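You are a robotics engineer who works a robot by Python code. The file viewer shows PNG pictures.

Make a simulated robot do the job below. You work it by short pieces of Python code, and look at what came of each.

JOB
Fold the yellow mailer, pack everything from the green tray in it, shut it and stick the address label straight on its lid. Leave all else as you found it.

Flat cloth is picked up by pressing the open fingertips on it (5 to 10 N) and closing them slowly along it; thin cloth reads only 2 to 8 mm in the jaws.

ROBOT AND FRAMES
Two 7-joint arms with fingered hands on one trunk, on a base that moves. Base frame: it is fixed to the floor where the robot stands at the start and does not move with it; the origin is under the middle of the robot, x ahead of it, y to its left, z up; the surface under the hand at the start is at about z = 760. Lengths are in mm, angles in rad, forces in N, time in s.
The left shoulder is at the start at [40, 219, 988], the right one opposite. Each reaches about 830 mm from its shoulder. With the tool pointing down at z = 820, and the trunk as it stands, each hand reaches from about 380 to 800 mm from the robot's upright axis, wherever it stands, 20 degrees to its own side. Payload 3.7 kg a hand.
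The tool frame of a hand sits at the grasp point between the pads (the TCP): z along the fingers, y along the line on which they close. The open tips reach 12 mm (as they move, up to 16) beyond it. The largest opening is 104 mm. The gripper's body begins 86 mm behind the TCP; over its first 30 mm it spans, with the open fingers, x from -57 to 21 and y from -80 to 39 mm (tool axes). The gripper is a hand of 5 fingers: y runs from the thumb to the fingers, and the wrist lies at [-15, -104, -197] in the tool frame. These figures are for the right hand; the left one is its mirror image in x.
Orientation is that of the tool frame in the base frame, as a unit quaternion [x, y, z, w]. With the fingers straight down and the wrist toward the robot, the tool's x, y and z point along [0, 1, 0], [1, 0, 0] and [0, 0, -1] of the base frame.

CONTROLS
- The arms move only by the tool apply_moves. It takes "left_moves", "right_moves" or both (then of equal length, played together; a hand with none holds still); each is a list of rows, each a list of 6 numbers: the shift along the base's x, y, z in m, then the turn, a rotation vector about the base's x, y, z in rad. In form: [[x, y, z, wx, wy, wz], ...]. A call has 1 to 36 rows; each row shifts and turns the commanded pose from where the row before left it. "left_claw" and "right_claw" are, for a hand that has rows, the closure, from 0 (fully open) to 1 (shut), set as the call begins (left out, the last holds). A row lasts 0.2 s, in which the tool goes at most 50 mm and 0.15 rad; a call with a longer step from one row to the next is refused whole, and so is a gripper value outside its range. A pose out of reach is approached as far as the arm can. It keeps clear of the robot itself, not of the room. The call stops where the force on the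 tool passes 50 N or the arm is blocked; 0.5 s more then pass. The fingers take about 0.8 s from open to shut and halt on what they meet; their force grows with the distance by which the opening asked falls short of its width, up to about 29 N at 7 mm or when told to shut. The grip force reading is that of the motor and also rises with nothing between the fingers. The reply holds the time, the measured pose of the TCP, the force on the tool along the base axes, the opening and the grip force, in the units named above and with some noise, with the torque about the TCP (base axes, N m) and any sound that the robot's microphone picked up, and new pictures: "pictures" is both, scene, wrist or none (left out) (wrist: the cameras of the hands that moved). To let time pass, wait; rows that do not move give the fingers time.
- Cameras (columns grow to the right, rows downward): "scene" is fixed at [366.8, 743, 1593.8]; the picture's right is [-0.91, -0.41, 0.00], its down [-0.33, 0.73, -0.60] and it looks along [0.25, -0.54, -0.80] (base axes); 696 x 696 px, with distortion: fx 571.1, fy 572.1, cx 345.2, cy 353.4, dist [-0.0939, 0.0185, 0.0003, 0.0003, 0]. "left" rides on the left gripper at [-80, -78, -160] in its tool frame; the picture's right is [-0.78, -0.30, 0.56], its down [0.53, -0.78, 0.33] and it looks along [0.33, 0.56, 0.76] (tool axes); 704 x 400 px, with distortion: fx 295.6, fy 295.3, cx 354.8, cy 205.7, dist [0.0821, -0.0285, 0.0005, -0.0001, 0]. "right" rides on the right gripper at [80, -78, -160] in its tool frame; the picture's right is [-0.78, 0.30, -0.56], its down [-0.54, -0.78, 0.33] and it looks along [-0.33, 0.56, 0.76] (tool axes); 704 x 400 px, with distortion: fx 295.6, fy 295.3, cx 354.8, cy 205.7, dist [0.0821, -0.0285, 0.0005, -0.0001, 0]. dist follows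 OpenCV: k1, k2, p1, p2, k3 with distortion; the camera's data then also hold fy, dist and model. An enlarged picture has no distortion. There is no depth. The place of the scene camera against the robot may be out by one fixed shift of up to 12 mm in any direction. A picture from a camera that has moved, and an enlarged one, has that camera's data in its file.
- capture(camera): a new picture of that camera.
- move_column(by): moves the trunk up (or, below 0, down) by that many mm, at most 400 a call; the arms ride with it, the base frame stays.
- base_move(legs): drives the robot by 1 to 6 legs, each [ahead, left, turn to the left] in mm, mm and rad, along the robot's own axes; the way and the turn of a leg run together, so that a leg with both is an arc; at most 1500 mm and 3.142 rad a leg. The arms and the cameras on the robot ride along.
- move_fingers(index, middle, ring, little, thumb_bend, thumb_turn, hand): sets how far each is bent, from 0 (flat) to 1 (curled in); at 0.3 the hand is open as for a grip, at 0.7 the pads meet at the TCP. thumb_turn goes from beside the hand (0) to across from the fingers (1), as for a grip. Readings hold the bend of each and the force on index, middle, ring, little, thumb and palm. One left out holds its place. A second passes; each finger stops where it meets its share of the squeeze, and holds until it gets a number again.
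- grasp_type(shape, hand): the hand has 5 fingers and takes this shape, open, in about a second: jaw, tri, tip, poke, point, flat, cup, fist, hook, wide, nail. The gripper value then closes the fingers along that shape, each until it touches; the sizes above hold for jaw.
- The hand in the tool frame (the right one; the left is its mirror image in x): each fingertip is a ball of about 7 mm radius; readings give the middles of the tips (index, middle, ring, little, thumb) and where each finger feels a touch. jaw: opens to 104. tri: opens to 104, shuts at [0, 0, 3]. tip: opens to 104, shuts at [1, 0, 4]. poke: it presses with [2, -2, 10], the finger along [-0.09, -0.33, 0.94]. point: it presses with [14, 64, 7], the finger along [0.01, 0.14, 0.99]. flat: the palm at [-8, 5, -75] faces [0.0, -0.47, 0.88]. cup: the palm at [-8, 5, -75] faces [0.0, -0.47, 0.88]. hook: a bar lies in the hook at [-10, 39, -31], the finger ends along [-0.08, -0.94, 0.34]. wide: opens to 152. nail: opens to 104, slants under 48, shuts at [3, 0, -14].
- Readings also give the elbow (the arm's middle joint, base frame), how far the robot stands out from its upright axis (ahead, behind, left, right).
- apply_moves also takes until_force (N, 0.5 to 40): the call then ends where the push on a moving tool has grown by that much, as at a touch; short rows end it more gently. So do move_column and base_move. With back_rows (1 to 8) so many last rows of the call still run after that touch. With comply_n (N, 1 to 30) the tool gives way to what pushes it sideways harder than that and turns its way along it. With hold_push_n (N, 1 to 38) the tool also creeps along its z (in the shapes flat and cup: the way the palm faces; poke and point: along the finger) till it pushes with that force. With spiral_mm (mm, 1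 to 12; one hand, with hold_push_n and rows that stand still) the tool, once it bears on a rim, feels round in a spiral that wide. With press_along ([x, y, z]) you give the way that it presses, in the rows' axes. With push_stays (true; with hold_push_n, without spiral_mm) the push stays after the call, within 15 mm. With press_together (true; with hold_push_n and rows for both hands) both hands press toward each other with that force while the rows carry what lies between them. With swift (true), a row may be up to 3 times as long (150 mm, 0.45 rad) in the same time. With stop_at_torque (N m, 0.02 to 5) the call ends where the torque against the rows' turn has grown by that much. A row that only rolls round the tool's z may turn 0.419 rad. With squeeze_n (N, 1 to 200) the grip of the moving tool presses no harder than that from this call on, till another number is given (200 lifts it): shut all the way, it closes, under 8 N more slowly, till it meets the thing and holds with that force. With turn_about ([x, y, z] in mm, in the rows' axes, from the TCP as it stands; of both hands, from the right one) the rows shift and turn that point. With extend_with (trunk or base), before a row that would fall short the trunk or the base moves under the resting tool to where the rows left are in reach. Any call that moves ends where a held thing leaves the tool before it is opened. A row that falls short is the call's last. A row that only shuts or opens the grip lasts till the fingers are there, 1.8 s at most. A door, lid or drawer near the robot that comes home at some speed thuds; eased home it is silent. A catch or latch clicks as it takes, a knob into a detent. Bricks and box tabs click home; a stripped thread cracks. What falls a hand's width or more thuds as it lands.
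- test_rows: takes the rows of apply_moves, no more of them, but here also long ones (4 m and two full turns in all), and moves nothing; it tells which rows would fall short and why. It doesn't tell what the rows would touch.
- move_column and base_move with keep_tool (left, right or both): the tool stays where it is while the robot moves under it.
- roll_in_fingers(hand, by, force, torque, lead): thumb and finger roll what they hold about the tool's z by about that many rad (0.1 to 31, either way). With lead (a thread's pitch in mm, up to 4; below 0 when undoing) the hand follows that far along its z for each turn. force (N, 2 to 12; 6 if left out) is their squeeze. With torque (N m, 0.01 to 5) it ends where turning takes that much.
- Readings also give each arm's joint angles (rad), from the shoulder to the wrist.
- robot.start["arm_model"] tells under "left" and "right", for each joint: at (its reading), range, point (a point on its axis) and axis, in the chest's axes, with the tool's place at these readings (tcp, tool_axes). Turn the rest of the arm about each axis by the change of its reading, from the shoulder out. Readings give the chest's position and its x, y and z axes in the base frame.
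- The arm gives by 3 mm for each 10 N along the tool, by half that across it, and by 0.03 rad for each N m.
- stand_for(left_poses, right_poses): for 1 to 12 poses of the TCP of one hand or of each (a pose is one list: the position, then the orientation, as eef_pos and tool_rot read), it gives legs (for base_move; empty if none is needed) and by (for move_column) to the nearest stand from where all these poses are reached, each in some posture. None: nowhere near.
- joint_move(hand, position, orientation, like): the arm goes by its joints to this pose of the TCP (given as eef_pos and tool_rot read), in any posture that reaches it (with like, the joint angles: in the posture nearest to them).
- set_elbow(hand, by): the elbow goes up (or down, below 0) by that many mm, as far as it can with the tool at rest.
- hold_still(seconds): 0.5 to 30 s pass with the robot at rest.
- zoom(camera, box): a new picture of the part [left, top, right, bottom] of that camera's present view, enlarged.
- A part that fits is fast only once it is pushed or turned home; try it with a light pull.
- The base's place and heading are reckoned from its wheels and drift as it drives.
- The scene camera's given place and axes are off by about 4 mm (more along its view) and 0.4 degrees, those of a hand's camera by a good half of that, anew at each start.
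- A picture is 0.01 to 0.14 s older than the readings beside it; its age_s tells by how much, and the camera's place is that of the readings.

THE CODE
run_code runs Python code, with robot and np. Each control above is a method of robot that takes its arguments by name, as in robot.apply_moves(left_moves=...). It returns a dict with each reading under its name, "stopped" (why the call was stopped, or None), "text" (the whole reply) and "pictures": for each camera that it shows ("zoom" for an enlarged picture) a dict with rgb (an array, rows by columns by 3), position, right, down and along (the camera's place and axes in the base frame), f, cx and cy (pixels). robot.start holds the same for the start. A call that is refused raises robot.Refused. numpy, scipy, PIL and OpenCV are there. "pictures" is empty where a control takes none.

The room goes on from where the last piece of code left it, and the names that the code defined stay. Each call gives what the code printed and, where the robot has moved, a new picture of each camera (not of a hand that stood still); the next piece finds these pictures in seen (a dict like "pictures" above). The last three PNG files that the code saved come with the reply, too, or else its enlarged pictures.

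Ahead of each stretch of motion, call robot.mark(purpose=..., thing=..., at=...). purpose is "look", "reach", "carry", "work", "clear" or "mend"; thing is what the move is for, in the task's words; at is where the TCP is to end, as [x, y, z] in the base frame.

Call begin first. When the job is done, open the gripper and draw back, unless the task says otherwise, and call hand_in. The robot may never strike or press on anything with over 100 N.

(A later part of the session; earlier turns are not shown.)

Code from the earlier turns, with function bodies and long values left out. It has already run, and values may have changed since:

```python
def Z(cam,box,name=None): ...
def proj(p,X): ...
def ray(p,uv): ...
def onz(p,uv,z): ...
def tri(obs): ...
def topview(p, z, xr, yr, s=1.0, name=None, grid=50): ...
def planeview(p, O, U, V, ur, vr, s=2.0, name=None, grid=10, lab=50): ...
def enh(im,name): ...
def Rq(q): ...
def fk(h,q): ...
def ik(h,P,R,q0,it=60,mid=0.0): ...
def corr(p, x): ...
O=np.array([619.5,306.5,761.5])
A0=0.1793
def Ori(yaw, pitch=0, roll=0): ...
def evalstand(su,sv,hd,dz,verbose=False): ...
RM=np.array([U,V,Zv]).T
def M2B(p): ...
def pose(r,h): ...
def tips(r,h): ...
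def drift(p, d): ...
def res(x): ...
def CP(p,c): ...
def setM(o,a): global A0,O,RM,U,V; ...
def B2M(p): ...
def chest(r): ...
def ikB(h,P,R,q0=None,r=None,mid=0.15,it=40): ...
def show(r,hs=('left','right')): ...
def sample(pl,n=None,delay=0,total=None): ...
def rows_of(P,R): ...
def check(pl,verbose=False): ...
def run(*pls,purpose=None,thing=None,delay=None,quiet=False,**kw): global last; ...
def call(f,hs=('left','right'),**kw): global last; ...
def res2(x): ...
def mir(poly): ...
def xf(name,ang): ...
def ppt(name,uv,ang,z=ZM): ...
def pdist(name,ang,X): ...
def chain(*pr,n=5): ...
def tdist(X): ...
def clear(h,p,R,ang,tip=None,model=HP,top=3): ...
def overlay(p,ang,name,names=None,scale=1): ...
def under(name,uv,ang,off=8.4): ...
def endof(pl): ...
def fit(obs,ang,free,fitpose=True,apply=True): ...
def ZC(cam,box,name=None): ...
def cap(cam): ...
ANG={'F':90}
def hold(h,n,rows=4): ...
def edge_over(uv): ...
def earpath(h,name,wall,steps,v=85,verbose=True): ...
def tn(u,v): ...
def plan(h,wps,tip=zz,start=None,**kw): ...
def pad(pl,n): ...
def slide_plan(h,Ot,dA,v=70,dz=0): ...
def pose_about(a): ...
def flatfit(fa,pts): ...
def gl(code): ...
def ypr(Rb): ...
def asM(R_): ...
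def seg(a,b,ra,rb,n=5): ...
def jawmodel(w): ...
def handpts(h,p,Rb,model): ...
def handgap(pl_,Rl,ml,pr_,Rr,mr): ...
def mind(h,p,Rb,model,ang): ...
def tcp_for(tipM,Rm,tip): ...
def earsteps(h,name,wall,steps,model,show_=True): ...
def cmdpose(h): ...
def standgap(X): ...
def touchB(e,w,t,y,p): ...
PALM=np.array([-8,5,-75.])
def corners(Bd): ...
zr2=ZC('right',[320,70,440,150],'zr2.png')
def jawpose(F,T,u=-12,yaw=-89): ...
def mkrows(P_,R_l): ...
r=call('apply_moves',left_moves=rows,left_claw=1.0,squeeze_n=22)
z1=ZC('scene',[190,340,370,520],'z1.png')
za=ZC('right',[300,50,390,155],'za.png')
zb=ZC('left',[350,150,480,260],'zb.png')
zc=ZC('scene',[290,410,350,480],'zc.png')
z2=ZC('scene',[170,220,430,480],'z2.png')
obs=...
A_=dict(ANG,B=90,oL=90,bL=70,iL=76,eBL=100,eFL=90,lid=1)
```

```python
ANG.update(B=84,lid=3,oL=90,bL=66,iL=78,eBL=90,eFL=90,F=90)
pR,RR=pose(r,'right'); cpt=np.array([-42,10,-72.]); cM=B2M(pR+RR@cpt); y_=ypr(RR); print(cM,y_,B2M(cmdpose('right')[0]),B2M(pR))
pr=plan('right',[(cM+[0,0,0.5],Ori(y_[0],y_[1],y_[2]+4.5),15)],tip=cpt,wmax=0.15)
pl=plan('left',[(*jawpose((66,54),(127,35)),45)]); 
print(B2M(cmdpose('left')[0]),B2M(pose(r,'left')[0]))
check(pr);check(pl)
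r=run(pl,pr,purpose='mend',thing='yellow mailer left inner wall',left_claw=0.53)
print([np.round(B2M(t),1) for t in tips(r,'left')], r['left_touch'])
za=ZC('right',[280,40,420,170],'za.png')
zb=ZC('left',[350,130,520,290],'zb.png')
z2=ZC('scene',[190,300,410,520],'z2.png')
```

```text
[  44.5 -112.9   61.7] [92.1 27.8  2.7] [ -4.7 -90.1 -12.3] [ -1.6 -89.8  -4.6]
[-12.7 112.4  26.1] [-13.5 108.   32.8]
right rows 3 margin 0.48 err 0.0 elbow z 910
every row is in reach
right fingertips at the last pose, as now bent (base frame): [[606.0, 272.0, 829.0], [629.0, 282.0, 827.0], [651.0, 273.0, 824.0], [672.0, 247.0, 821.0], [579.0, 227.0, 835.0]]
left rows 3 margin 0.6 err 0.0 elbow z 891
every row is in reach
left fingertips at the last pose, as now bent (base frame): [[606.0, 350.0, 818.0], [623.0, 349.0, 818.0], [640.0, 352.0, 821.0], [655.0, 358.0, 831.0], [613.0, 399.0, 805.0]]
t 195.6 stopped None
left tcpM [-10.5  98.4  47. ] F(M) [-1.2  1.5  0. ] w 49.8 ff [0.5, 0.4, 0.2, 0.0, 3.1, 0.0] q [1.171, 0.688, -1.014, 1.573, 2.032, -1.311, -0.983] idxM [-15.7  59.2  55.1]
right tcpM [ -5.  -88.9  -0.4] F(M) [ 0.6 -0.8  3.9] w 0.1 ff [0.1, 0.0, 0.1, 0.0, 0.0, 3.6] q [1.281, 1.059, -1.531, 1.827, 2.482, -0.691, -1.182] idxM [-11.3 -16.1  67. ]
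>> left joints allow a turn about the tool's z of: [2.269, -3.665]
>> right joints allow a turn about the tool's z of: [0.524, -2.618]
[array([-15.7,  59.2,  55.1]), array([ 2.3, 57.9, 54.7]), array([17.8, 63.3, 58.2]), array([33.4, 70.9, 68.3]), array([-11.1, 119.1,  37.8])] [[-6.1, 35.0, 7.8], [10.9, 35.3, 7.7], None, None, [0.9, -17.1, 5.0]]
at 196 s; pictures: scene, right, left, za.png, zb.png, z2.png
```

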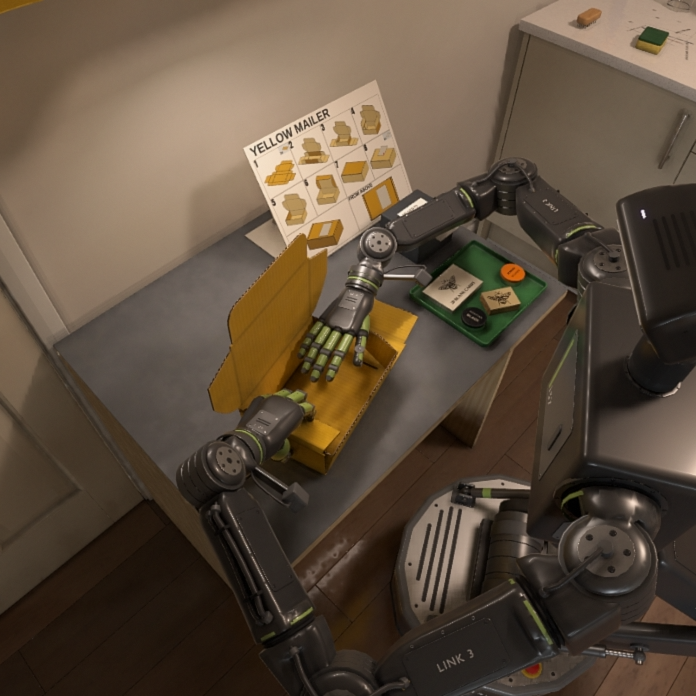

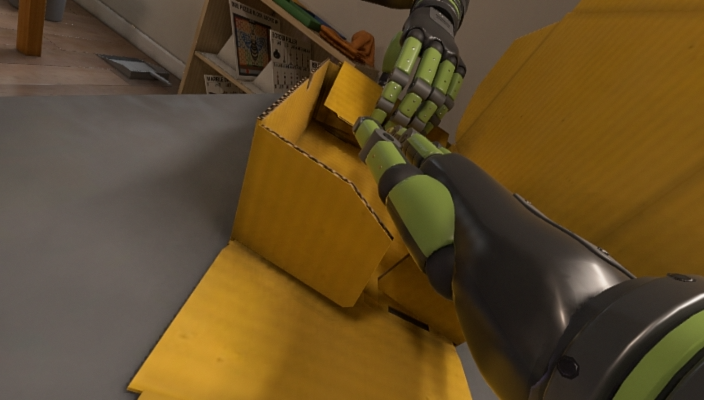

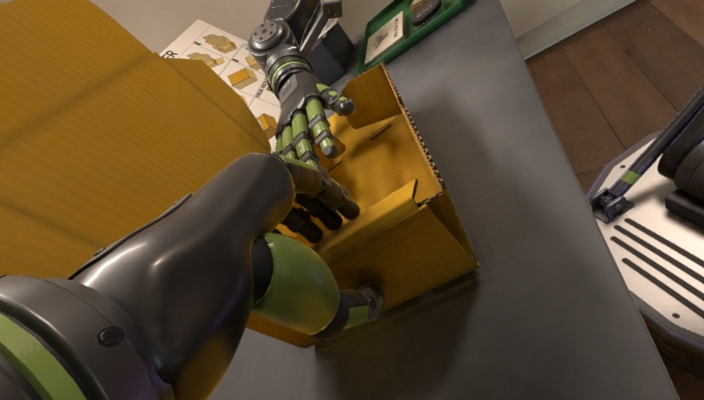

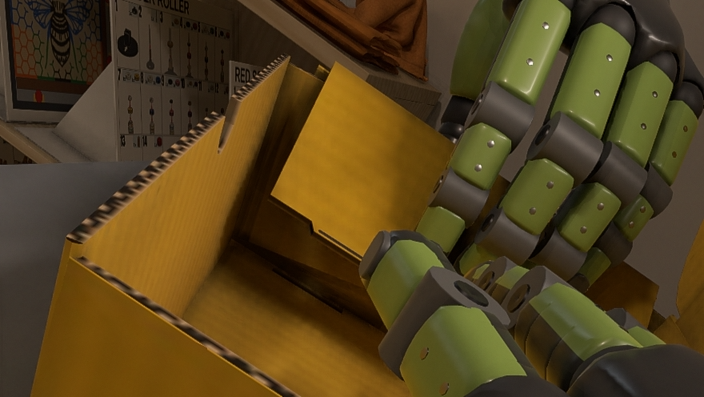

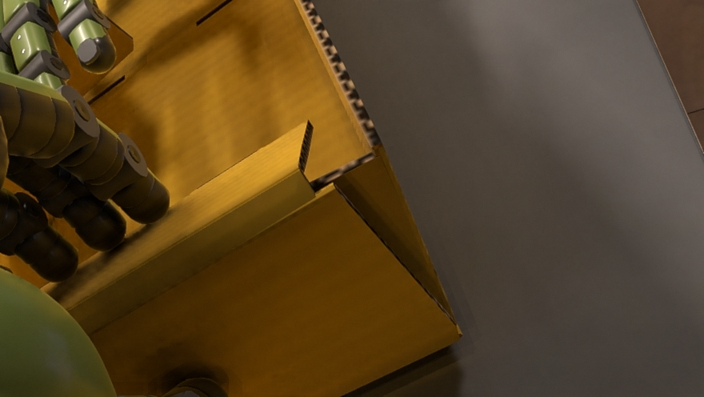

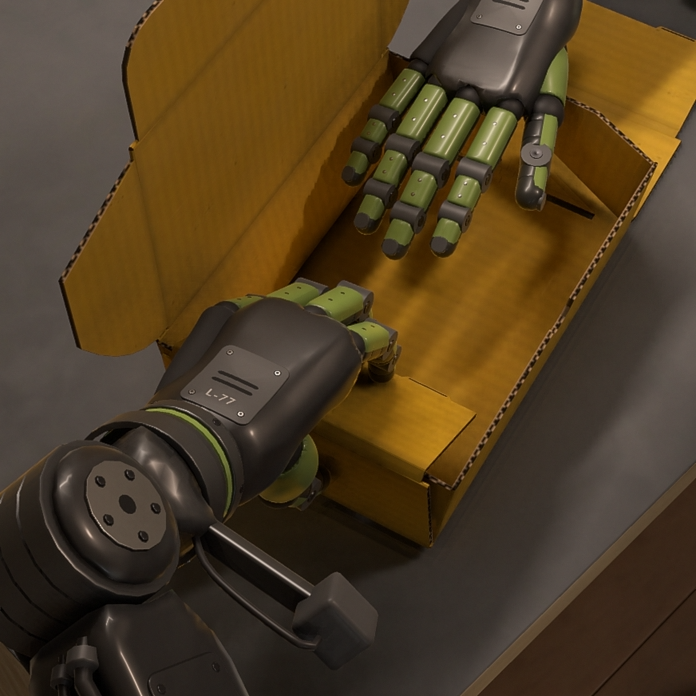

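```python
zr=cap('right'); z3=ZC('scene',[330,280,440,390],'z3.png'); zr3=ZC('right',[110,100,490,400],'zr3.png')
obs=[(z2,'oL',(-75.4,115.1),-2.6,(431,546)),(z2,'oL',(-75.4,183.5),-2.6,(428,486)),(z2,'F',(-140.3,112.4),-1.3,(452,488)),(z2,'F',(-140.3,-112.4),-1.3,(654,165)),(z2,'iL',(-68.5,255.9),-2.6,(475,415)),(z2,'iL',(-71.5,190),-2.6,(424,471)),
(z2,'dL',(260,163.4),-1.3,(61,281)),(z2,'lid',(286.6,105.1),-1.3,(131,147)),(z2,'oR',(-75.4,-183.5),0,(681,143)),(z2,'B',(140.3,112.4),-1.3,(158,342)),
(zb,'oL',(-75.4,115.1),-2.6,(460,336)),(zb,'oL',(-75.4,183.5),-2.6,(332,184)),(zb,'F',(-140.3,112.4),-1.3,(378,152)),(zb,'iL',(-68.5,255.9),-2.6,(308,121)),(zb,'iL',(-71.5,190),-2.6,(299,168)),
(za,'iL',(-68.5,255.9),-2.6,(271,195)),(za,'iL',(-71.5,190),-2.6,(334,63)),(za,'F',(-140.3,112.4),-1.3,(287,57)),(za,'F',(-140.3,-112.4),-1.3,(72,240))]
A_=dict(ANG,F=78,oL=94,bL=55,iL=65)
fit(obs,A_,['F','B','lid','oL','bL','iL'],fitpose=True,apply=True); print(O,np.degrees(A0))
show(r); print([np.round(B2M(t),1) for t in tips(r,'left')])
```

```text
shift(M) [  1. -10.   0.] turn deg -1.57 {'F': 80.6, 'B': 81.5, 'lid': 9.2, 'oL': 89.8, 'bL': -6.8, 'iL': 127.6} res mm [ 0.1 -0.1 -0.2 -0.4 -1.   1.1  2.2 -1.5  0.3 -1.7 -1.3  0.6 -0.7  3.5 -3.1  4.2  4.1 -3.7  1.1 -1.1  1.5 -1.   2.2  1.2  1.5  2.   0.7 -1.8  1.6  1.5 -0.7  3.3 -0.9
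  6.  -2.4 10.5 -2.   3. ]
[620.  277.5 762.6] -4.627268084976885
t 195.6 stopped None
left tcpM [-14.5 108.   47. ] F(M) [-1.2  1.5  0. ] w 49.8 ff [0.5, 0.4, 0.2, 0.0, 3.1, 0.0] q [1.171, 0.688, -1.014, 1.573, 2.032, -1.311, -0.983] idxM [-18.6  68.7  55.1]
right tcpM [ -3.8 -79.   -0.4] F(M) [ 0.7 -0.7  3.9] w 0.1 ff [0.1, 0.0, 0.1, 0.0, 0.0, 3.6] q [1.281, 1.059, -1.531, 1.827, 2.482, -0.691, -1.182] idxM [-12.1  -6.5  67. ]
>> left joints allow a turn about the tool's z of: [2.269, -3.665]
>> right joints allow a turn about the tool's z of: [0.524, -2.618]
[array([-18.6,  68.7,  55.1]), array([-0.6, 67.9, 54.7]), array([14.7, 73.8, 58.2]), array([30.1, 81.8, 68.3]), array([-15.6, 128.7,  37.8])]
at 196 s; pictures: z3.png, zr3.png
```

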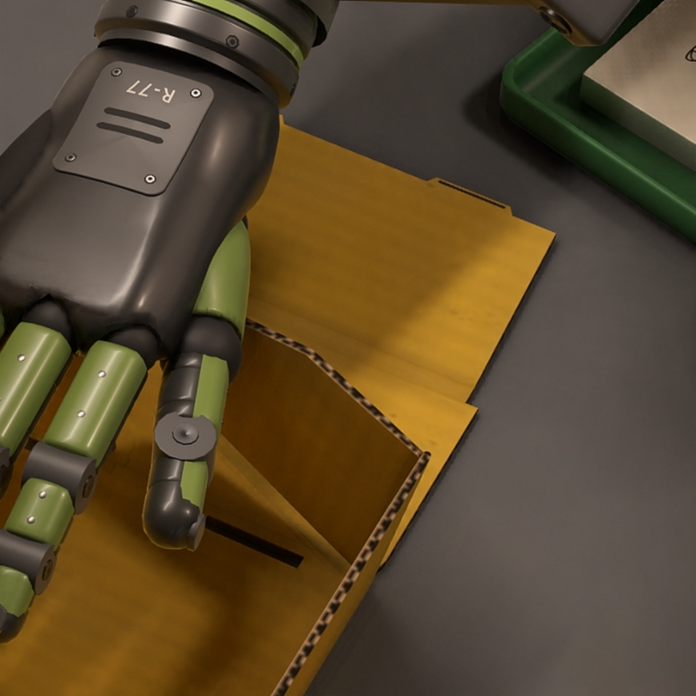

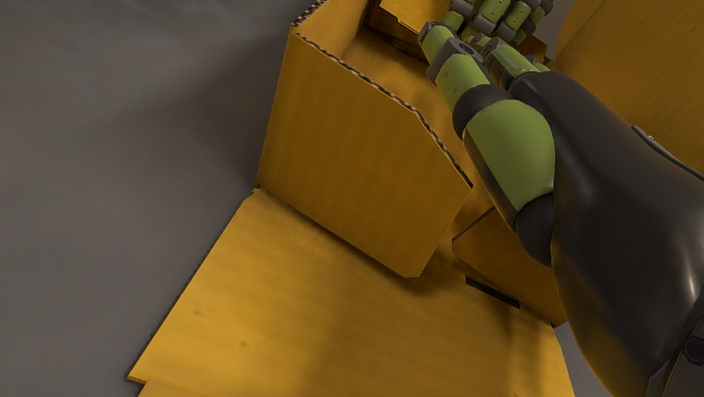

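```python
obsP=[(z3,'iR',(-68.5,-255.9),0,(556,234)),(z3,'oR',(-75.4,-183.5),0,(478,408)),(z3,'iR',(68.5,-255.9),0,(282,118)),(z2,'oL',(-75.4,115.1),-2.6,(431,546)),
(zr3,'oR',(-75.4,-183.5),0,(128,375)),(zr3,'oR',(-75.4,-115.1),0,(254,191)),(zr3,'oR',(75.4,-115.1),0,(553,326)),(zb,'oL',(-75.4,115.1),-2.6,(460,336))]
obsP.pop(2)
fit(obsP,A_,[],fitpose=True,apply=True); print(O,np.degrees(A0))
A_.update(bL=72,iL=48)
fit([o for o in obs if o[2]!=(-71.5,190)],A_,['F','B','lid','oL','iL'],fitpose=False,apply=False)
print([np.round(B2M(t),1) for t in tips(r,'left')],[np.round(B2M(t),1) for t in tips(r,'right')])
A_.update(F=79,B=84,lid=5,oL=93)
overlay(z2,A_,'o2.png');overlay(zb,A_,'o3.png',['F','oL','bL','iL','eFL','base']);overlay(zr3,A_,'o4.png',['F','oR','eFR','eBR','base'])
```

```text
shift(M) [0.4 4.8 0. ] turn deg 0.64 {} res mm [ 0.9 -0.2  0.1 -0.3 -1.1  3.5  0.8  0.3 -0.9  0.9  2.6  4.8  3.9  1.9]
[620.8 282.3 762.6] -3.984234850773464
shift(M) [0. 0. 0.] turn deg 0.0 {'F': 80.2, 'B': 82.6, 'lid': 7.6, 'oL': 89.5, 'iL': 46.8} res mm [-1.1  3.5 -1.6  3.4 -1.9  4.7 -0.6  0.8  2.3 -3.5 -2.6  8.4 -5.5  8.6  0.1 -1.9 -0.5  4.   3.9  1.9  4.1  3.6  3.8  3.8  1.  -2.8 -2.4  5.9 -3.   9.5  0.4  2.8]
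[array([-18.3,  64. ,  55.1]), array([-0.3, 63.1, 54.7]), array([15.1, 68.8, 58.2]), array([30.6, 76.6, 68.3]), array([-14.6, 124. ,  37.8])] [array([-12.6, -11.2,  67. ]), array([ 9.6,  0.2, 66. ]), array([32.1, -7.1, 63.4]), array([ 55.2, -31.6,  59.1]), array([-38.9, -58.1,  72.8])]
at 196 s; pictures: o2.png, o3.png, o4.png
```

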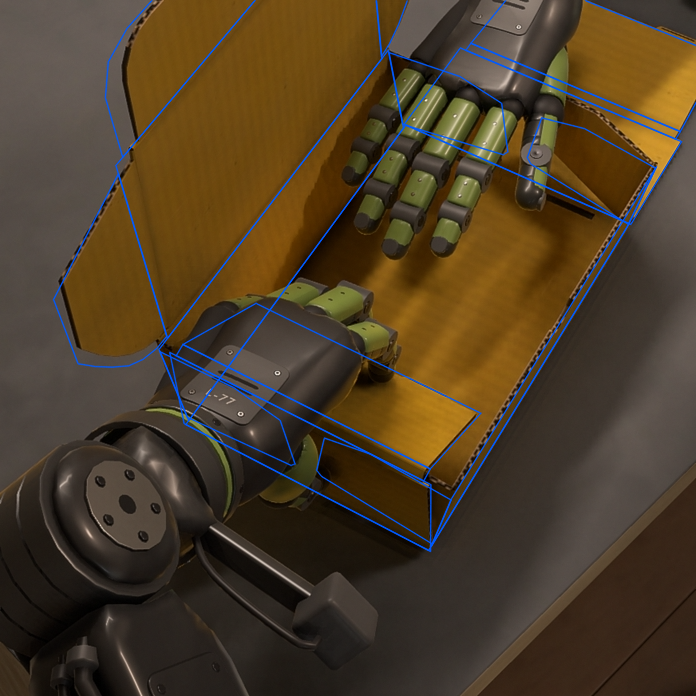

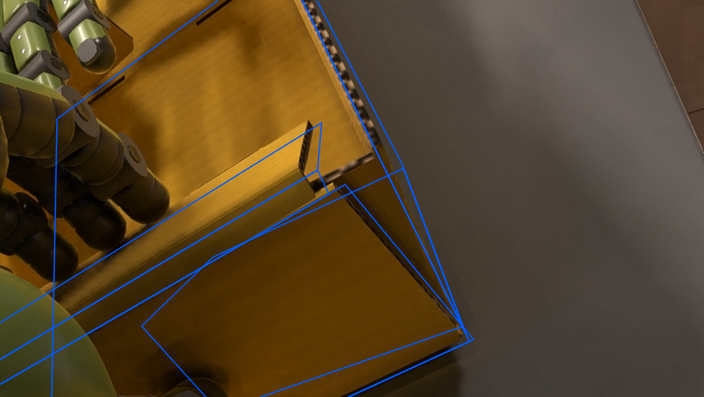

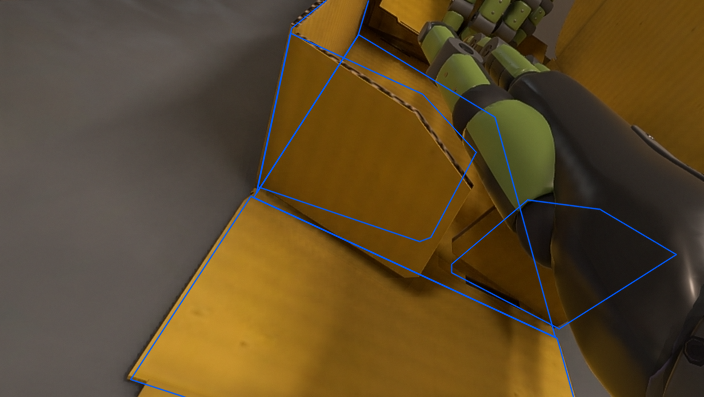

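```python
ANG.update(A_); ANG.update(eFR=68)
seq=[((70,47),(125,34)),((74,41),(125,31.5)),((78,36),(125,30)),((83,32),(124.5,28.5)),((88,29.5),(124.5,27.5)),((94,27.5),(124,26.5)),((100,26),(124,26))]
pc,Rc=cmdpose('left'); P_=[pc];R_l=[Rc]
for F,T in seq:
    p_,Rm=jawpose(F,T,u=-13); P_.append(M2B(p_)); R_l.append(RM@Rm)
rows=mkrows(P_,R_l)+[[0]*6]*4
print(np.round(np.array(rows)*[1000,1000,1000,57.3,57.3,57.3],1)[:8])
robot.mark(purpose='work',thing='yellow mailer left inner wall',at=[float(x) for x in np.round(P_[-1])])
r=call('apply_moves',left_moves=rows,left_claw=1.0,squeeze_n=14,until_force=9)
print([l for l in r['text'].split('\n') if 'sound' in l or 'click' in l or 'hear' in l])
print([np.round(B2M(t),1) for t in tips(r,'left')], r['left_touch'],r['left_gripper_force'])
za=ZC('right',[280,40,420,170],'za.png')
zb=ZC('left',[350,130,520,290],'zb.png')
z2=ZC('scene',[190,300,410,520],'z2.png')
```

```text
[[ 1.8 -3.8 -4.2  3.9 -0.8 -1.4]
 [ 0.1  1.8 -4.2  2.7 -0.1  0. ]
 [ 0.1  1.8 -3.2  3.3 -0.2  0. ]
 [ 0.1  2.1 -2.7  2.5 -0.1 -0. ]
 [ 0.2  2.4 -1.7  1.7 -0.1  0. ]
 [ 0.2  2.7 -1.5  1.2 -0.1 -0. ]
 [ 0.2  2.9 -1.   1.9 -0.1  0. ]
 [ 0.   0.   0.   0.   0.   0. ]]
t 197.5 stopped stopped in row 7 (left hand): the force on the tool changed by as much as was asked; the commanded pose now lies on the row's line, as far along as the tool got
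left tcpM [-11.5 102.7  38.3] F(M) [ 1.5 -0.8  1. ] w 39.8 ff [5.5, 2.9, 1.7, 0.1, 9.2, 0.0] q [1.269, 0.632, -1.105, 1.588, 1.876, -1.382, -0.888] idxM [-17.5  69.1  37.2]
right tcpM [ -5.7 -85.1   0. ] F(M) [-0.4 -0.8  1. ] w 0.1 ff [0.1, 0.2, 0.1, 0.0, 0.0, 1.7] q [1.286, 1.058, -1.534, 1.829, 2.477, -0.693, -1.171] idxM [-12.7 -12.1  67. ]
>> left joints allow a turn about the tool's z of: [2.269, -4.014]
>> stopped in row 7 (left hand): the force on the tool changed by as much as was asked; the commanded pose now lies on the row's line, as far along as the tool got
[]
[array([-17.5,  69.1,  37.2]), array([ 0.2, 68.4, 38.4]), array([16.8, 71.6, 40.9]), array([31.4, 71.2, 53.3]), array([-12. , 117.6,  36. ])] [[-6.9, 30.4, 6.9], [13.0, 31.5, 9.3], [28.1, 26.9, 2.8], None, [-0.5, -10.4, 1.8]] 13.7
at 198 s; pictures: scene, left, za.png, zb.png, z2.png
```

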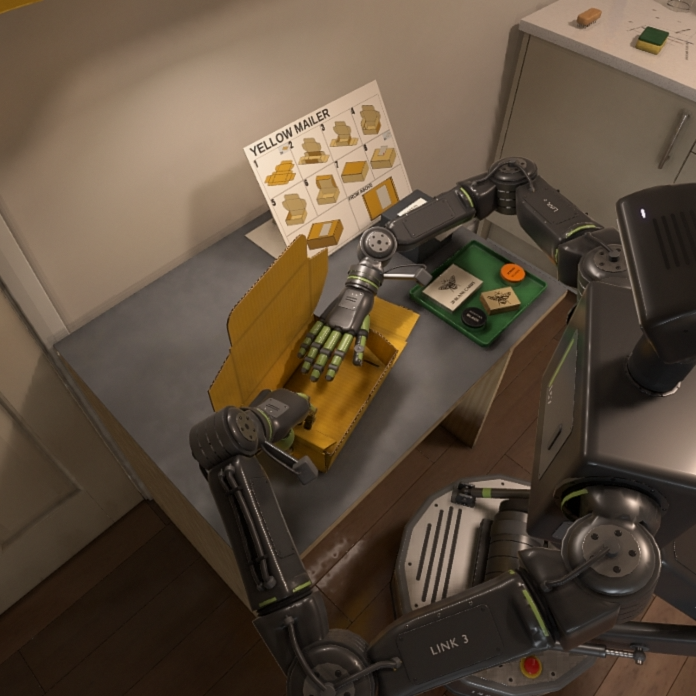

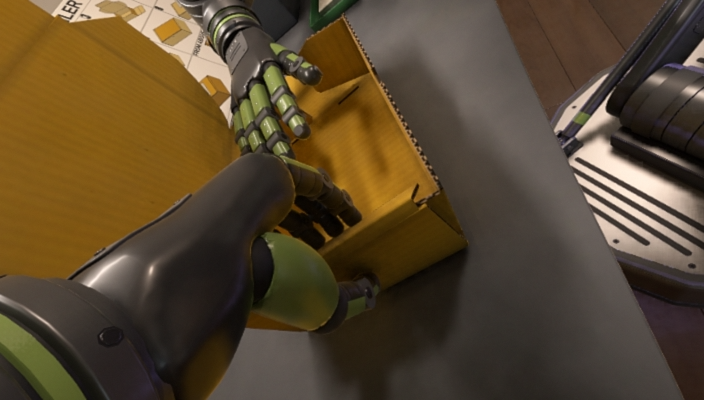

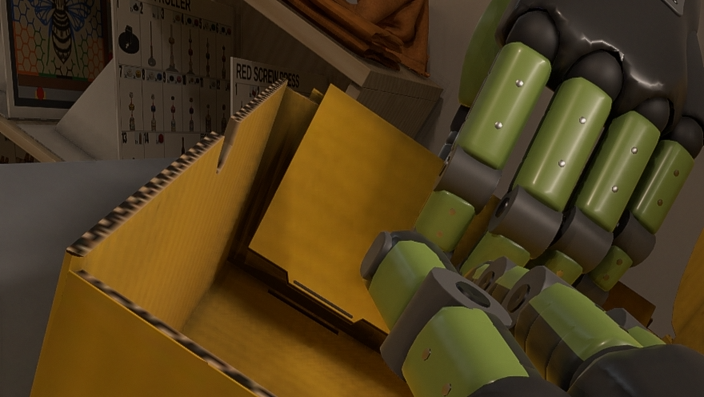

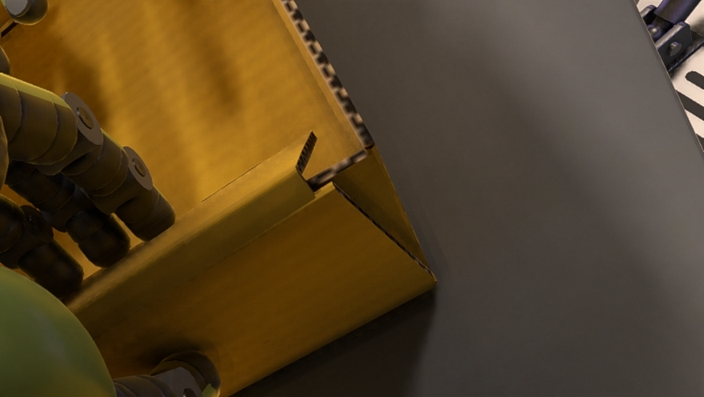

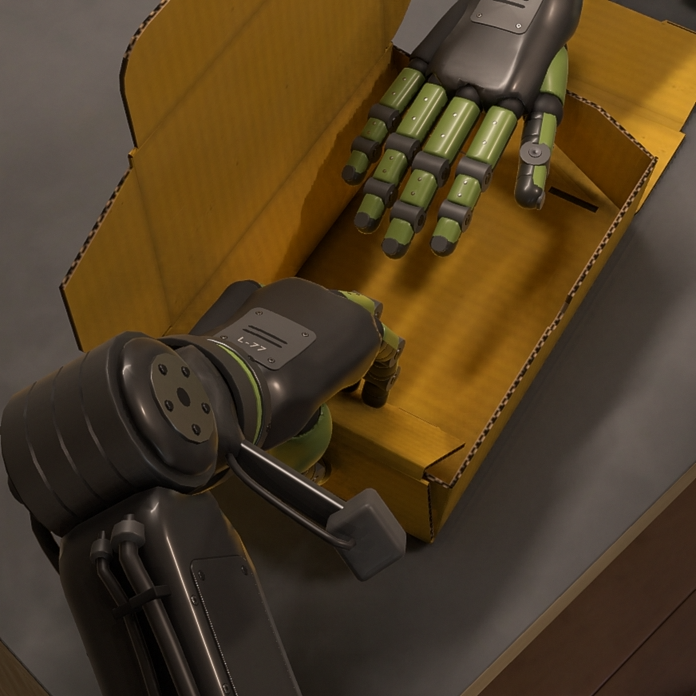

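```python
zb=ZC('left',[395,178,455,222],'zb.png')
za=ZC('right',[325,45,375,85],'za.png')
zc=ZC('scene',[312,432,348,468],'zc.png')
```

```text
at 198 s; pictures: zb.png, za.png, zc.png
```

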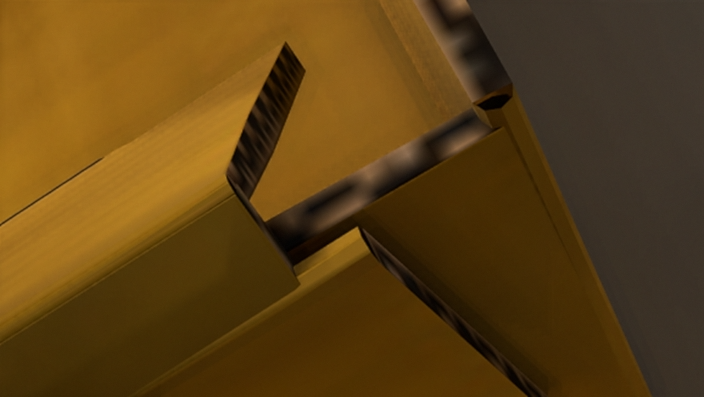

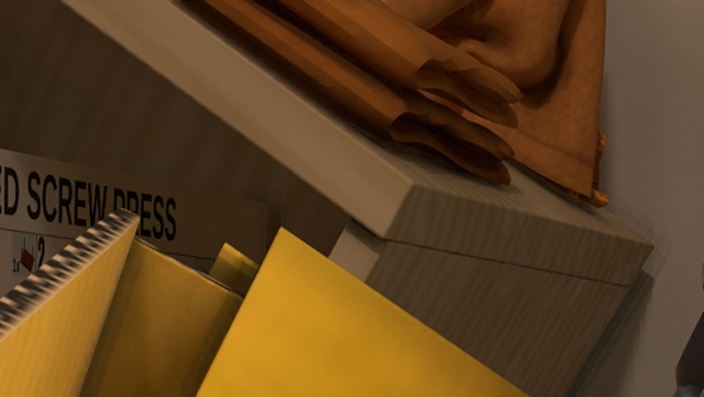

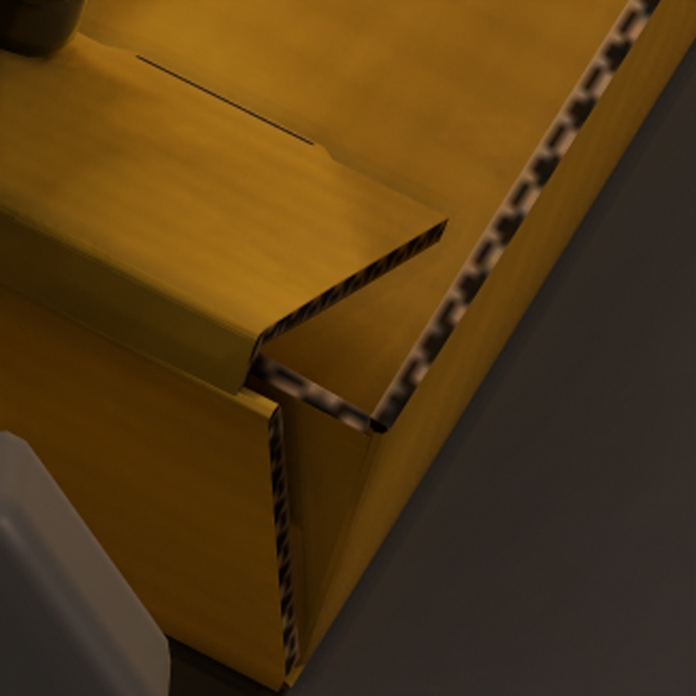

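```python
z3=ZC('scene',[330,280,440,390],'z3.png'); zr3=ZC('right',[110,100,490,400],'zr3.png')
show(r); p_,R_=pose(r,'right'); print('palm',np.round(B2M(p_+R_@PALM),1),ypr(R_)); print(r['left_fingertips'],ypr(pose(r,'left')[1]))
```

```text
t 197.5 stopped stopped in row 7 (left hand): the force on the tool changed by as much as was asked; the commanded pose now lies on the row's line, as far along as the tool got
left tcpM [-11.5 102.7  38.3] F(M) [ 1.5 -0.8  1. ] w 39.8 ff [5.5, 2.9, 1.7, 0.1, 9.2, 0.0] q [1.269, 0.632, -1.105, 1.588, 1.876, -1.382, -0.888] idxM [-17.5  69.1  37.2]
right tcpM [ -5.7 -85.1   0. ] F(M) [-0.4 -0.8  1. ] w 0.1 ff [0.1, 0.2, 0.1, 0.0, 0.0, 1.7] q [1.286, 1.058, -1.534, 1.829, 2.477, -0.693, -1.171] idxM [-12.7 -12.1  67. ]
>> left joints allow a turn about the tool's z of: [2.269, -4.014]
>> stopped in row 7 (left hand): the force on the tool changed by as much as was asked; the commanded pose now lies on the row's line, as far along as the tool got
palm [  12.2 -115.3   67. ] [92.8 28.2  7. ]
[[-6.5, 33.3, 3.4], [11.2, 34.4, 2.5], [27.9, 31.6, -0.1], [42.6, 33.0, -12.2], [-0.3, -15.0, 1.2]] [-89.2   4.1   0.6]
at 198 s; pictures: z3.png, zr3.png
```

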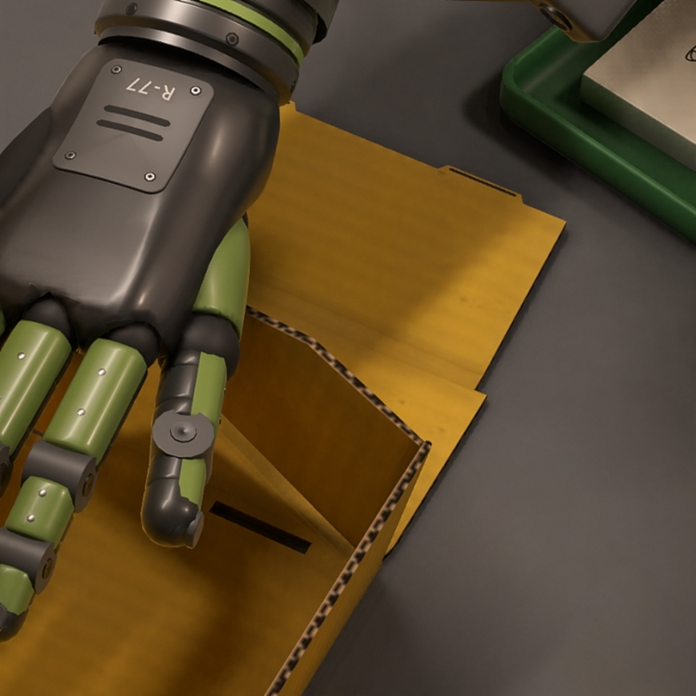

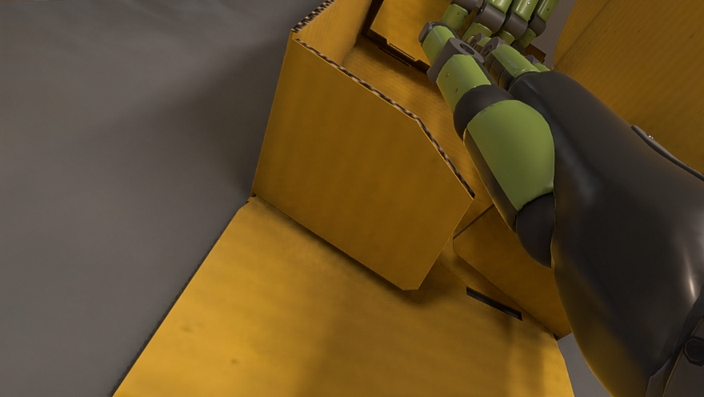

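```python
obs=[(z3,'iR',(-68.5,-255.9),0,(567,222)),(z3,'oR',(-75.4,-183.5),0,(487,396)),(z3,'base',(-39.1,-108.75),0,(261,527)),(z3,'F',(-140.3,-112.4),-1.3,(427,446)),(z3,'eFR',(-137.2,-157),-1.3,(312,341)),
(zr3,'oR',(-75.4,-115.1),0,(250,200)),(zr3,'oR',(75.4,-115.1),0,(558,337)),(zr3,'F',(-140.3,-112.4),-1.3,(293,33)),(zr3,'eFR',(-137.2,-157),-1.3,(418,119)),(zr3,'eFR',(-124.2,-181.8),-1.3,(473,196)),(zr3,'eFR',(-81.5,-181.8),-2.6,(418,289)),
(zr3,'eBR',(81.5,-181.8),-2.6,(453,239)),(zr3,'eBR',(77.6,-178.5),-2.6,(454,251)),(zc,'oL',(-75.4,115.1),-2.6,(287,688)),(zc,'F',(-140.3,112.4),-1.3,(380,424))]
A_=dict(ANG,F=80,B=82,eFR=70,eBR=88,oL=90,bL=30,iL=114,lid=7.5)
fit(obs,A_,['F','B','eFR','eBR'],fitpose=True,apply=True); print(O,np.degrees(A0)); ANG.update(A_)
show(r); p_,R_=pose(r,'right'); print('palm',np.round(B2M(p_+R_@PALM),1),ypr(R_)); print([np.round(B2M(t),1) for t in tips(r,'left')],ypr(pose(r,'left')[1]))
print(np.round(corners(ANG['B']),1), np.round(ppt('eFR',(-137.2,-157),ANG),1))
```

```text
shift(M) [ 0.1 -4.7  0. ] turn deg -0.08 {'F': 81.0, 'B': 83.4, 'eFR': 70.9, 'eBR': 100.7} res mm [-0.3  0.5 -0.4  0.  -0.4  0.3 -0.3  0.3 -0.2  0.4 -0.9 -0.6  1.8  2.7 -0.1  1.2 -0.3 -0.  -0.1  0.1 -0.6 -0.2  0.2  0.5 -0.3 -0.5  0.9  1.1 -0.1  1.2]
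[620.6 277.5 762.6] -4.0665110902329396
t 197.5 stopped stopped in row 7 (left hand): the force on the tool changed by as much as was asked; the commanded pose now lies on the row's line, as far along as the tool got
left tcpM [-11.8 107.4  38.3] F(M) [ 1.5 -0.8  1. ] w 39.8 ff [5.5, 2.9, 1.7, 0.1, 9.2, 0.0] q [1.269, 0.632, -1.105, 1.588, 1.876, -1.382, -0.888] idxM [-17.8  73.9  37.2]
right tcpM [ -5.7 -80.3   0. ] F(M) [-0.4 -0.8  1. ] w 0.1 ff [0.1, 0.2, 0.1, 0.0, 0.0, 1.7] q [1.286, 1.058, -1.534, 1.829, 2.477, -0.693, -1.171] idxM [-12.9  -7.3  67. ]
>> left joints allow a turn about the tool's z of: [2.269, -4.014]
>> stopped in row 7 (left hand): the force on the tool changed by as much as was asked; the commanded pose now lies on the row's line, as far along as the tool got
palm [  12.2 -110.5   67. ] [92.9 28.2  7. ]
[array([-17.8,  73.9,  37.2]), array([-0.1, 73.1, 38.4]), array([16.5, 76.3, 40.9]), array([31.1, 76. , 53.3]), array([-12.3, 122.3,  36. ])] [-89.1   4.1   0.6]
[[  12.3  -99.5   56.1]
 [  38.  -104.1   66.2]] [[ -42.6 -127.    67.4]]
at 198 s; pictures: none, as the robot has not moved
```

```python
cpt=np.array([-50,5,-75.])   # palm's little-finger edge
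pR,RR=pose(r,'right'); c0=B2M(pR+RR@cpt); print(c0)
pr=plan('right',[(c0+[-4,-2,4],Ori(92,28,11),30),(c0+[-11,-5,3],Ori(91,28,14),30),(c0+[-11,-5,-0.7],Ori(91,28,14),20)],tip=cpt,wmax=0.3); check(pr)
r=run(pr,purpose='mend',thing='yellow mailer right ears')
if r['stopped'] is None:
    # left: tips will sit at about y=+40 (fingers) and y=-21 (thumb)
    Rm=Ori(-89,17); tc=np.array([-12,126.5,36.])-Rm@np.array([0,-21,2.]); print('finger to',tc+Rm@np.array([0,40,3.]))
    pl=plan('left',[(tc,Rm,40)]); check(pl)
    r=run(pl,purpose='mend',thing='yellow mailer left inner wall',left_claw=0.5); show(r,('right',))
    print([np.round(B2M(t),1) for t in tips(r,'left')])
z2=ZC('scene',[190,300,410,520],'z2.png'); zr3=ZC('right',[110,30,490,400],'zr3.png')
```

```text
[  53.8 -108.4   61.8]
right rows 4 margin 0.44 err 0.0 elbow z 906
every row is in reach
right fingertips at the last pose, as now bent (base frame): [[601.0, 269.0, 837.0], [624.0, 278.0, 832.0], [644.0, 268.0, 827.0], [664.0, 241.0, 821.0], [571.0, 225.0, 845.0]]
t 198.7 stopped None
right tcpM [-19.9 -84.8   7.8] F(M) [0.7 0.3 2.4] w 0.1 ff [0.0, 0.0, 0.1, 0.0, 0.0, 2.9] q [1.297, 1.084, -1.543, 1.859, 2.503, -0.707, -1.066] idxM [-17.2 -11.4  74.7]
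>> right joints allow a turn about the tool's z of: [0.524, -2.618]
finger to [-11.   67.9  52.9]
left rows 2 margin 0.63 err 0.0 elbow z 890
every row is in reach
left fingertips at the last pose, as now bent (base frame): [[609.0, 353.0, 813.0], [626.0, 351.0, 814.0], [643.0, 353.0, 816.0], [657.0, 355.0, 828.0], [617.0, 399.0, 801.0]]
t 199.7 stopped None
left tcpM [-12.1 106.2  44.7] F(M) [ 0.2 -0.5  1.4] w 60.2 ff [0.6, 0.3, 0.2, 0.0, 0.1, 0.0] q [1.164, 0.663, -1.004, 1.536, 2.025, -1.342, -1.009] idxM [-17.7  65.3  52.9]
>> left joints allow a turn about the tool's z of: [2.094, -3.665]
t 199.7 stopped None
right tcpM [-20.  -85.    7.5] F(M) [-0.4  0.7  2.7] w 0.1 ff [0.0, 0.0, 0.1, 0.1, 0.1, 2.8] q [1.297, 1.084, -1.543, 1.859, 2.501, -0.707, -1.065] idxM [-17.3 -11.5  74.4]
>> left joints allow a turn about the tool's z of: [2.094, -3.665]
[array([-17.7,  65.3,  52.9]), array([-0.2, 65.4, 53.9]), array([16.7, 69.7, 55.2]), array([29.7, 75.2, 66.1]), array([-12.9, 137.5,  32.2])]
at 201 s; pictures: scene, right, left, z2.png, zr3.png
```

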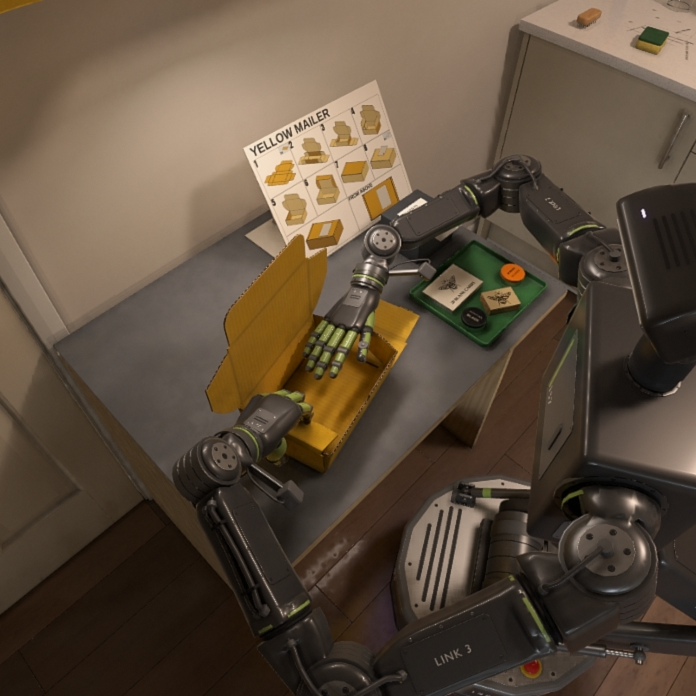

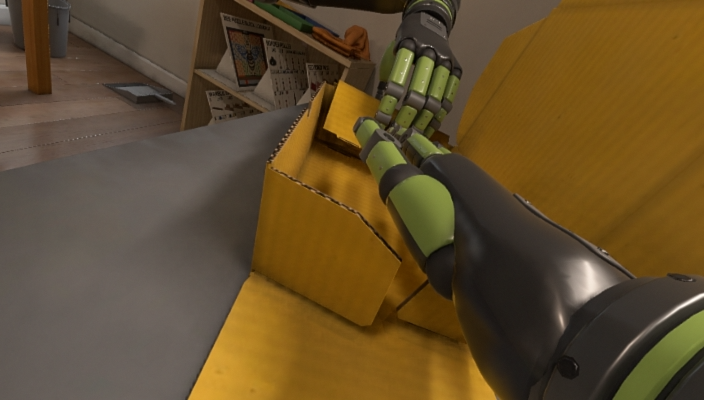

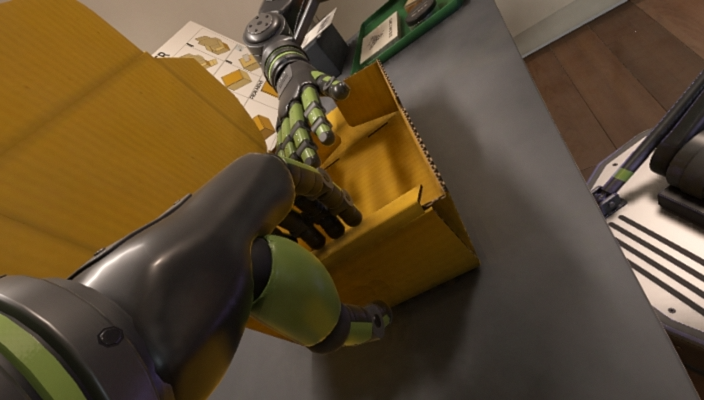

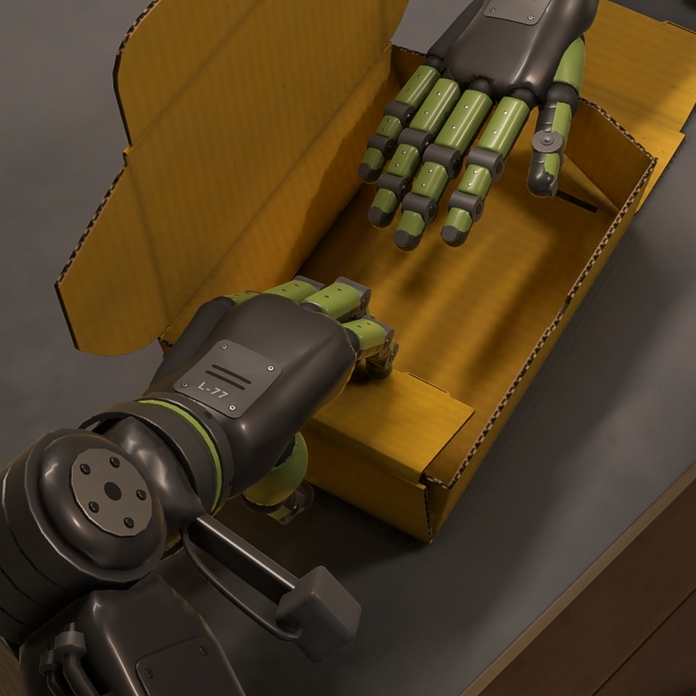

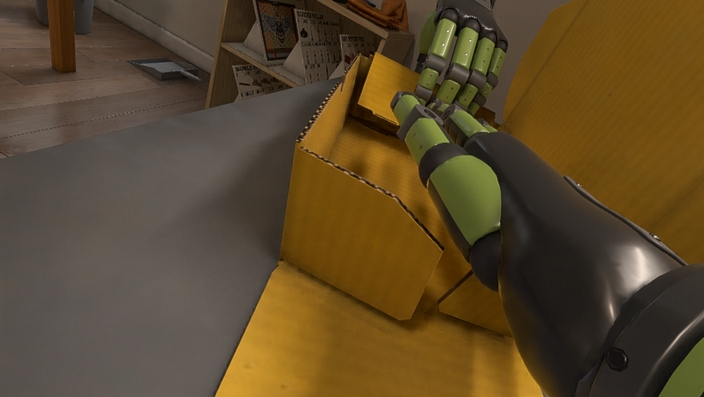

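```python
pc,Rc=cmdpose('right'); c0=B2M(pc+Rc@cpt); y_=ypr(Rc); print(c0,y_)
P_=[pc];R_l=[Rc]
for du,dz,ro in [(0,-2,14),(-3,-3.5,14),(-6,-5,14),(-9.5,-6.5,14),(-9.5,-6.5,11.5),(-9,-6.5,9),(-8.5,-6.5,7)]:
    Rm=Ori(y_[0],y_[1],ro); P_.append(M2B(c0+[du,0,dz]-Rm@cpt)); R_l.append(RM@Rm)
rows=mkrows(P_,R_l); rows=rows[:1]+[[0]*6]+rows[1:]+[[0]*6]*3
robot.mark(purpose='work',thing='yellow mailer right ears',at=[float(x) for x in np.round(P_[-1])])
r=call('apply_moves',right_moves=rows,hold_push_n=13,press_along=[0,0,-1],push_stays=True)
p_,R_=pose(r,'right'); print('palm',np.round(B2M(p_+R_@PALM),1),ypr(R_),r['right_touch'])
z2=ZC('scene',[190,300,410,520],'z2.png'); zr3=ZC('right',[110,30,490,400],'zr3.png')
```

```text
[  45.4 -114.5   62.3] [91.2 28.1 13.6]
t 203.4 stopped None
left tcpM [-11.7 107.6  46.2] F(M) [-0.2  0.1  0.5] w 51.5 ff [0.1, 0.9, 0.0, 0.1, 0.1, 0.1] q [1.168, 0.66, -1.005, 1.531, 2.025, -1.346, -1.009] idxM [-17.   74.9  51.2]
right tcpM [-21.4 -84.   -6.9] F(M) [ 0.4 -1.4 11.5] w 0.1 ff [0.0, 0.0, 0.0, 0.0, 0.4, 10.8] q [1.255, 1.107, -1.532, 1.916, 2.417, -0.62, -1.134] idxM [-27.5 -10.4  59.5]
>> right joints allow a turn about the tool's z of: [0.349, -2.618]
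Traceback (most recent call last):
  File "code144", line 9, in <module>
    p_,R_=pose(r,'right'); print('palm',np.round(B2M(p_+R_@PALM),1),ypr(R_),r['right_touch'])
                                                                            ~^^^^^^^^^^^^^^^
KeyError: 'right_touch'
at 204 s; pictures: scene, right
```

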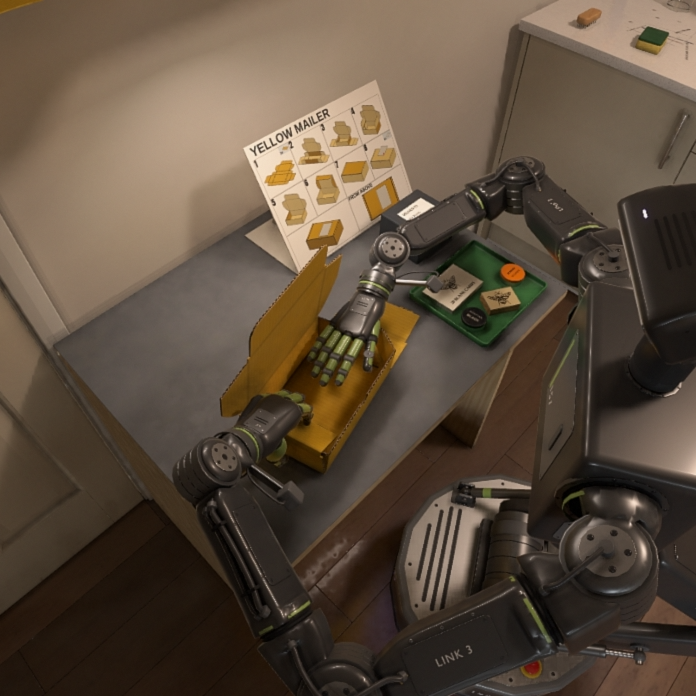

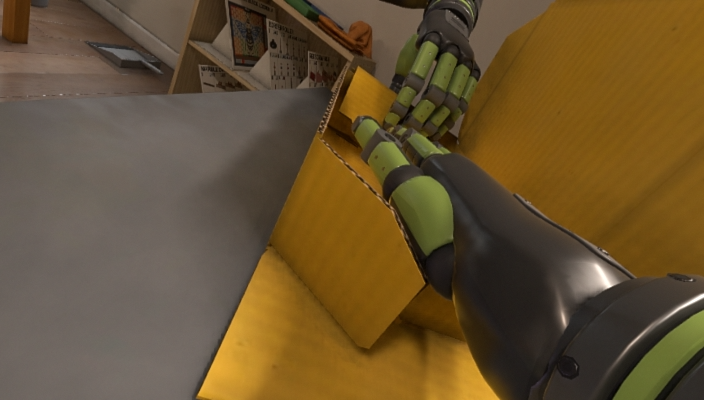

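```python
p_,R_=pose(r,'right'); print('palm',np.round(B2M(p_+R_@PALM),1),ypr(R_),r['right_fingertips']); print([np.round(B2M(t),1) for t in tips(r,'left')])
z2=ZC('scene',[190,280,430,520],'z2.png'); zr3=ZC('right',[170,40,490,400],'zr3.png'); zb=ZC('left',[250,30,520,290],'zb.png')
```

```text
palm [  -5.6 -114.3   60.6] [91.1 27.8  6.1] [[11.7, 95.8, -23.6], [-11.0, 105.6, -20.3], [-33.3, 98.2, -24.4], [-55.4, 74.8, -35.2], [41.3, 56.7, -46.7]]
[array([-17. ,  74.9,  51.2]), array([-0.2, 74.7, 51.6]), array([16.4, 76.2, 54.8]), array([30.1, 76.6, 67.6]), array([-12.4, 139. ,  33.7])]
at 204 s; pictures: z2.png, zr3.png, zb.png
```

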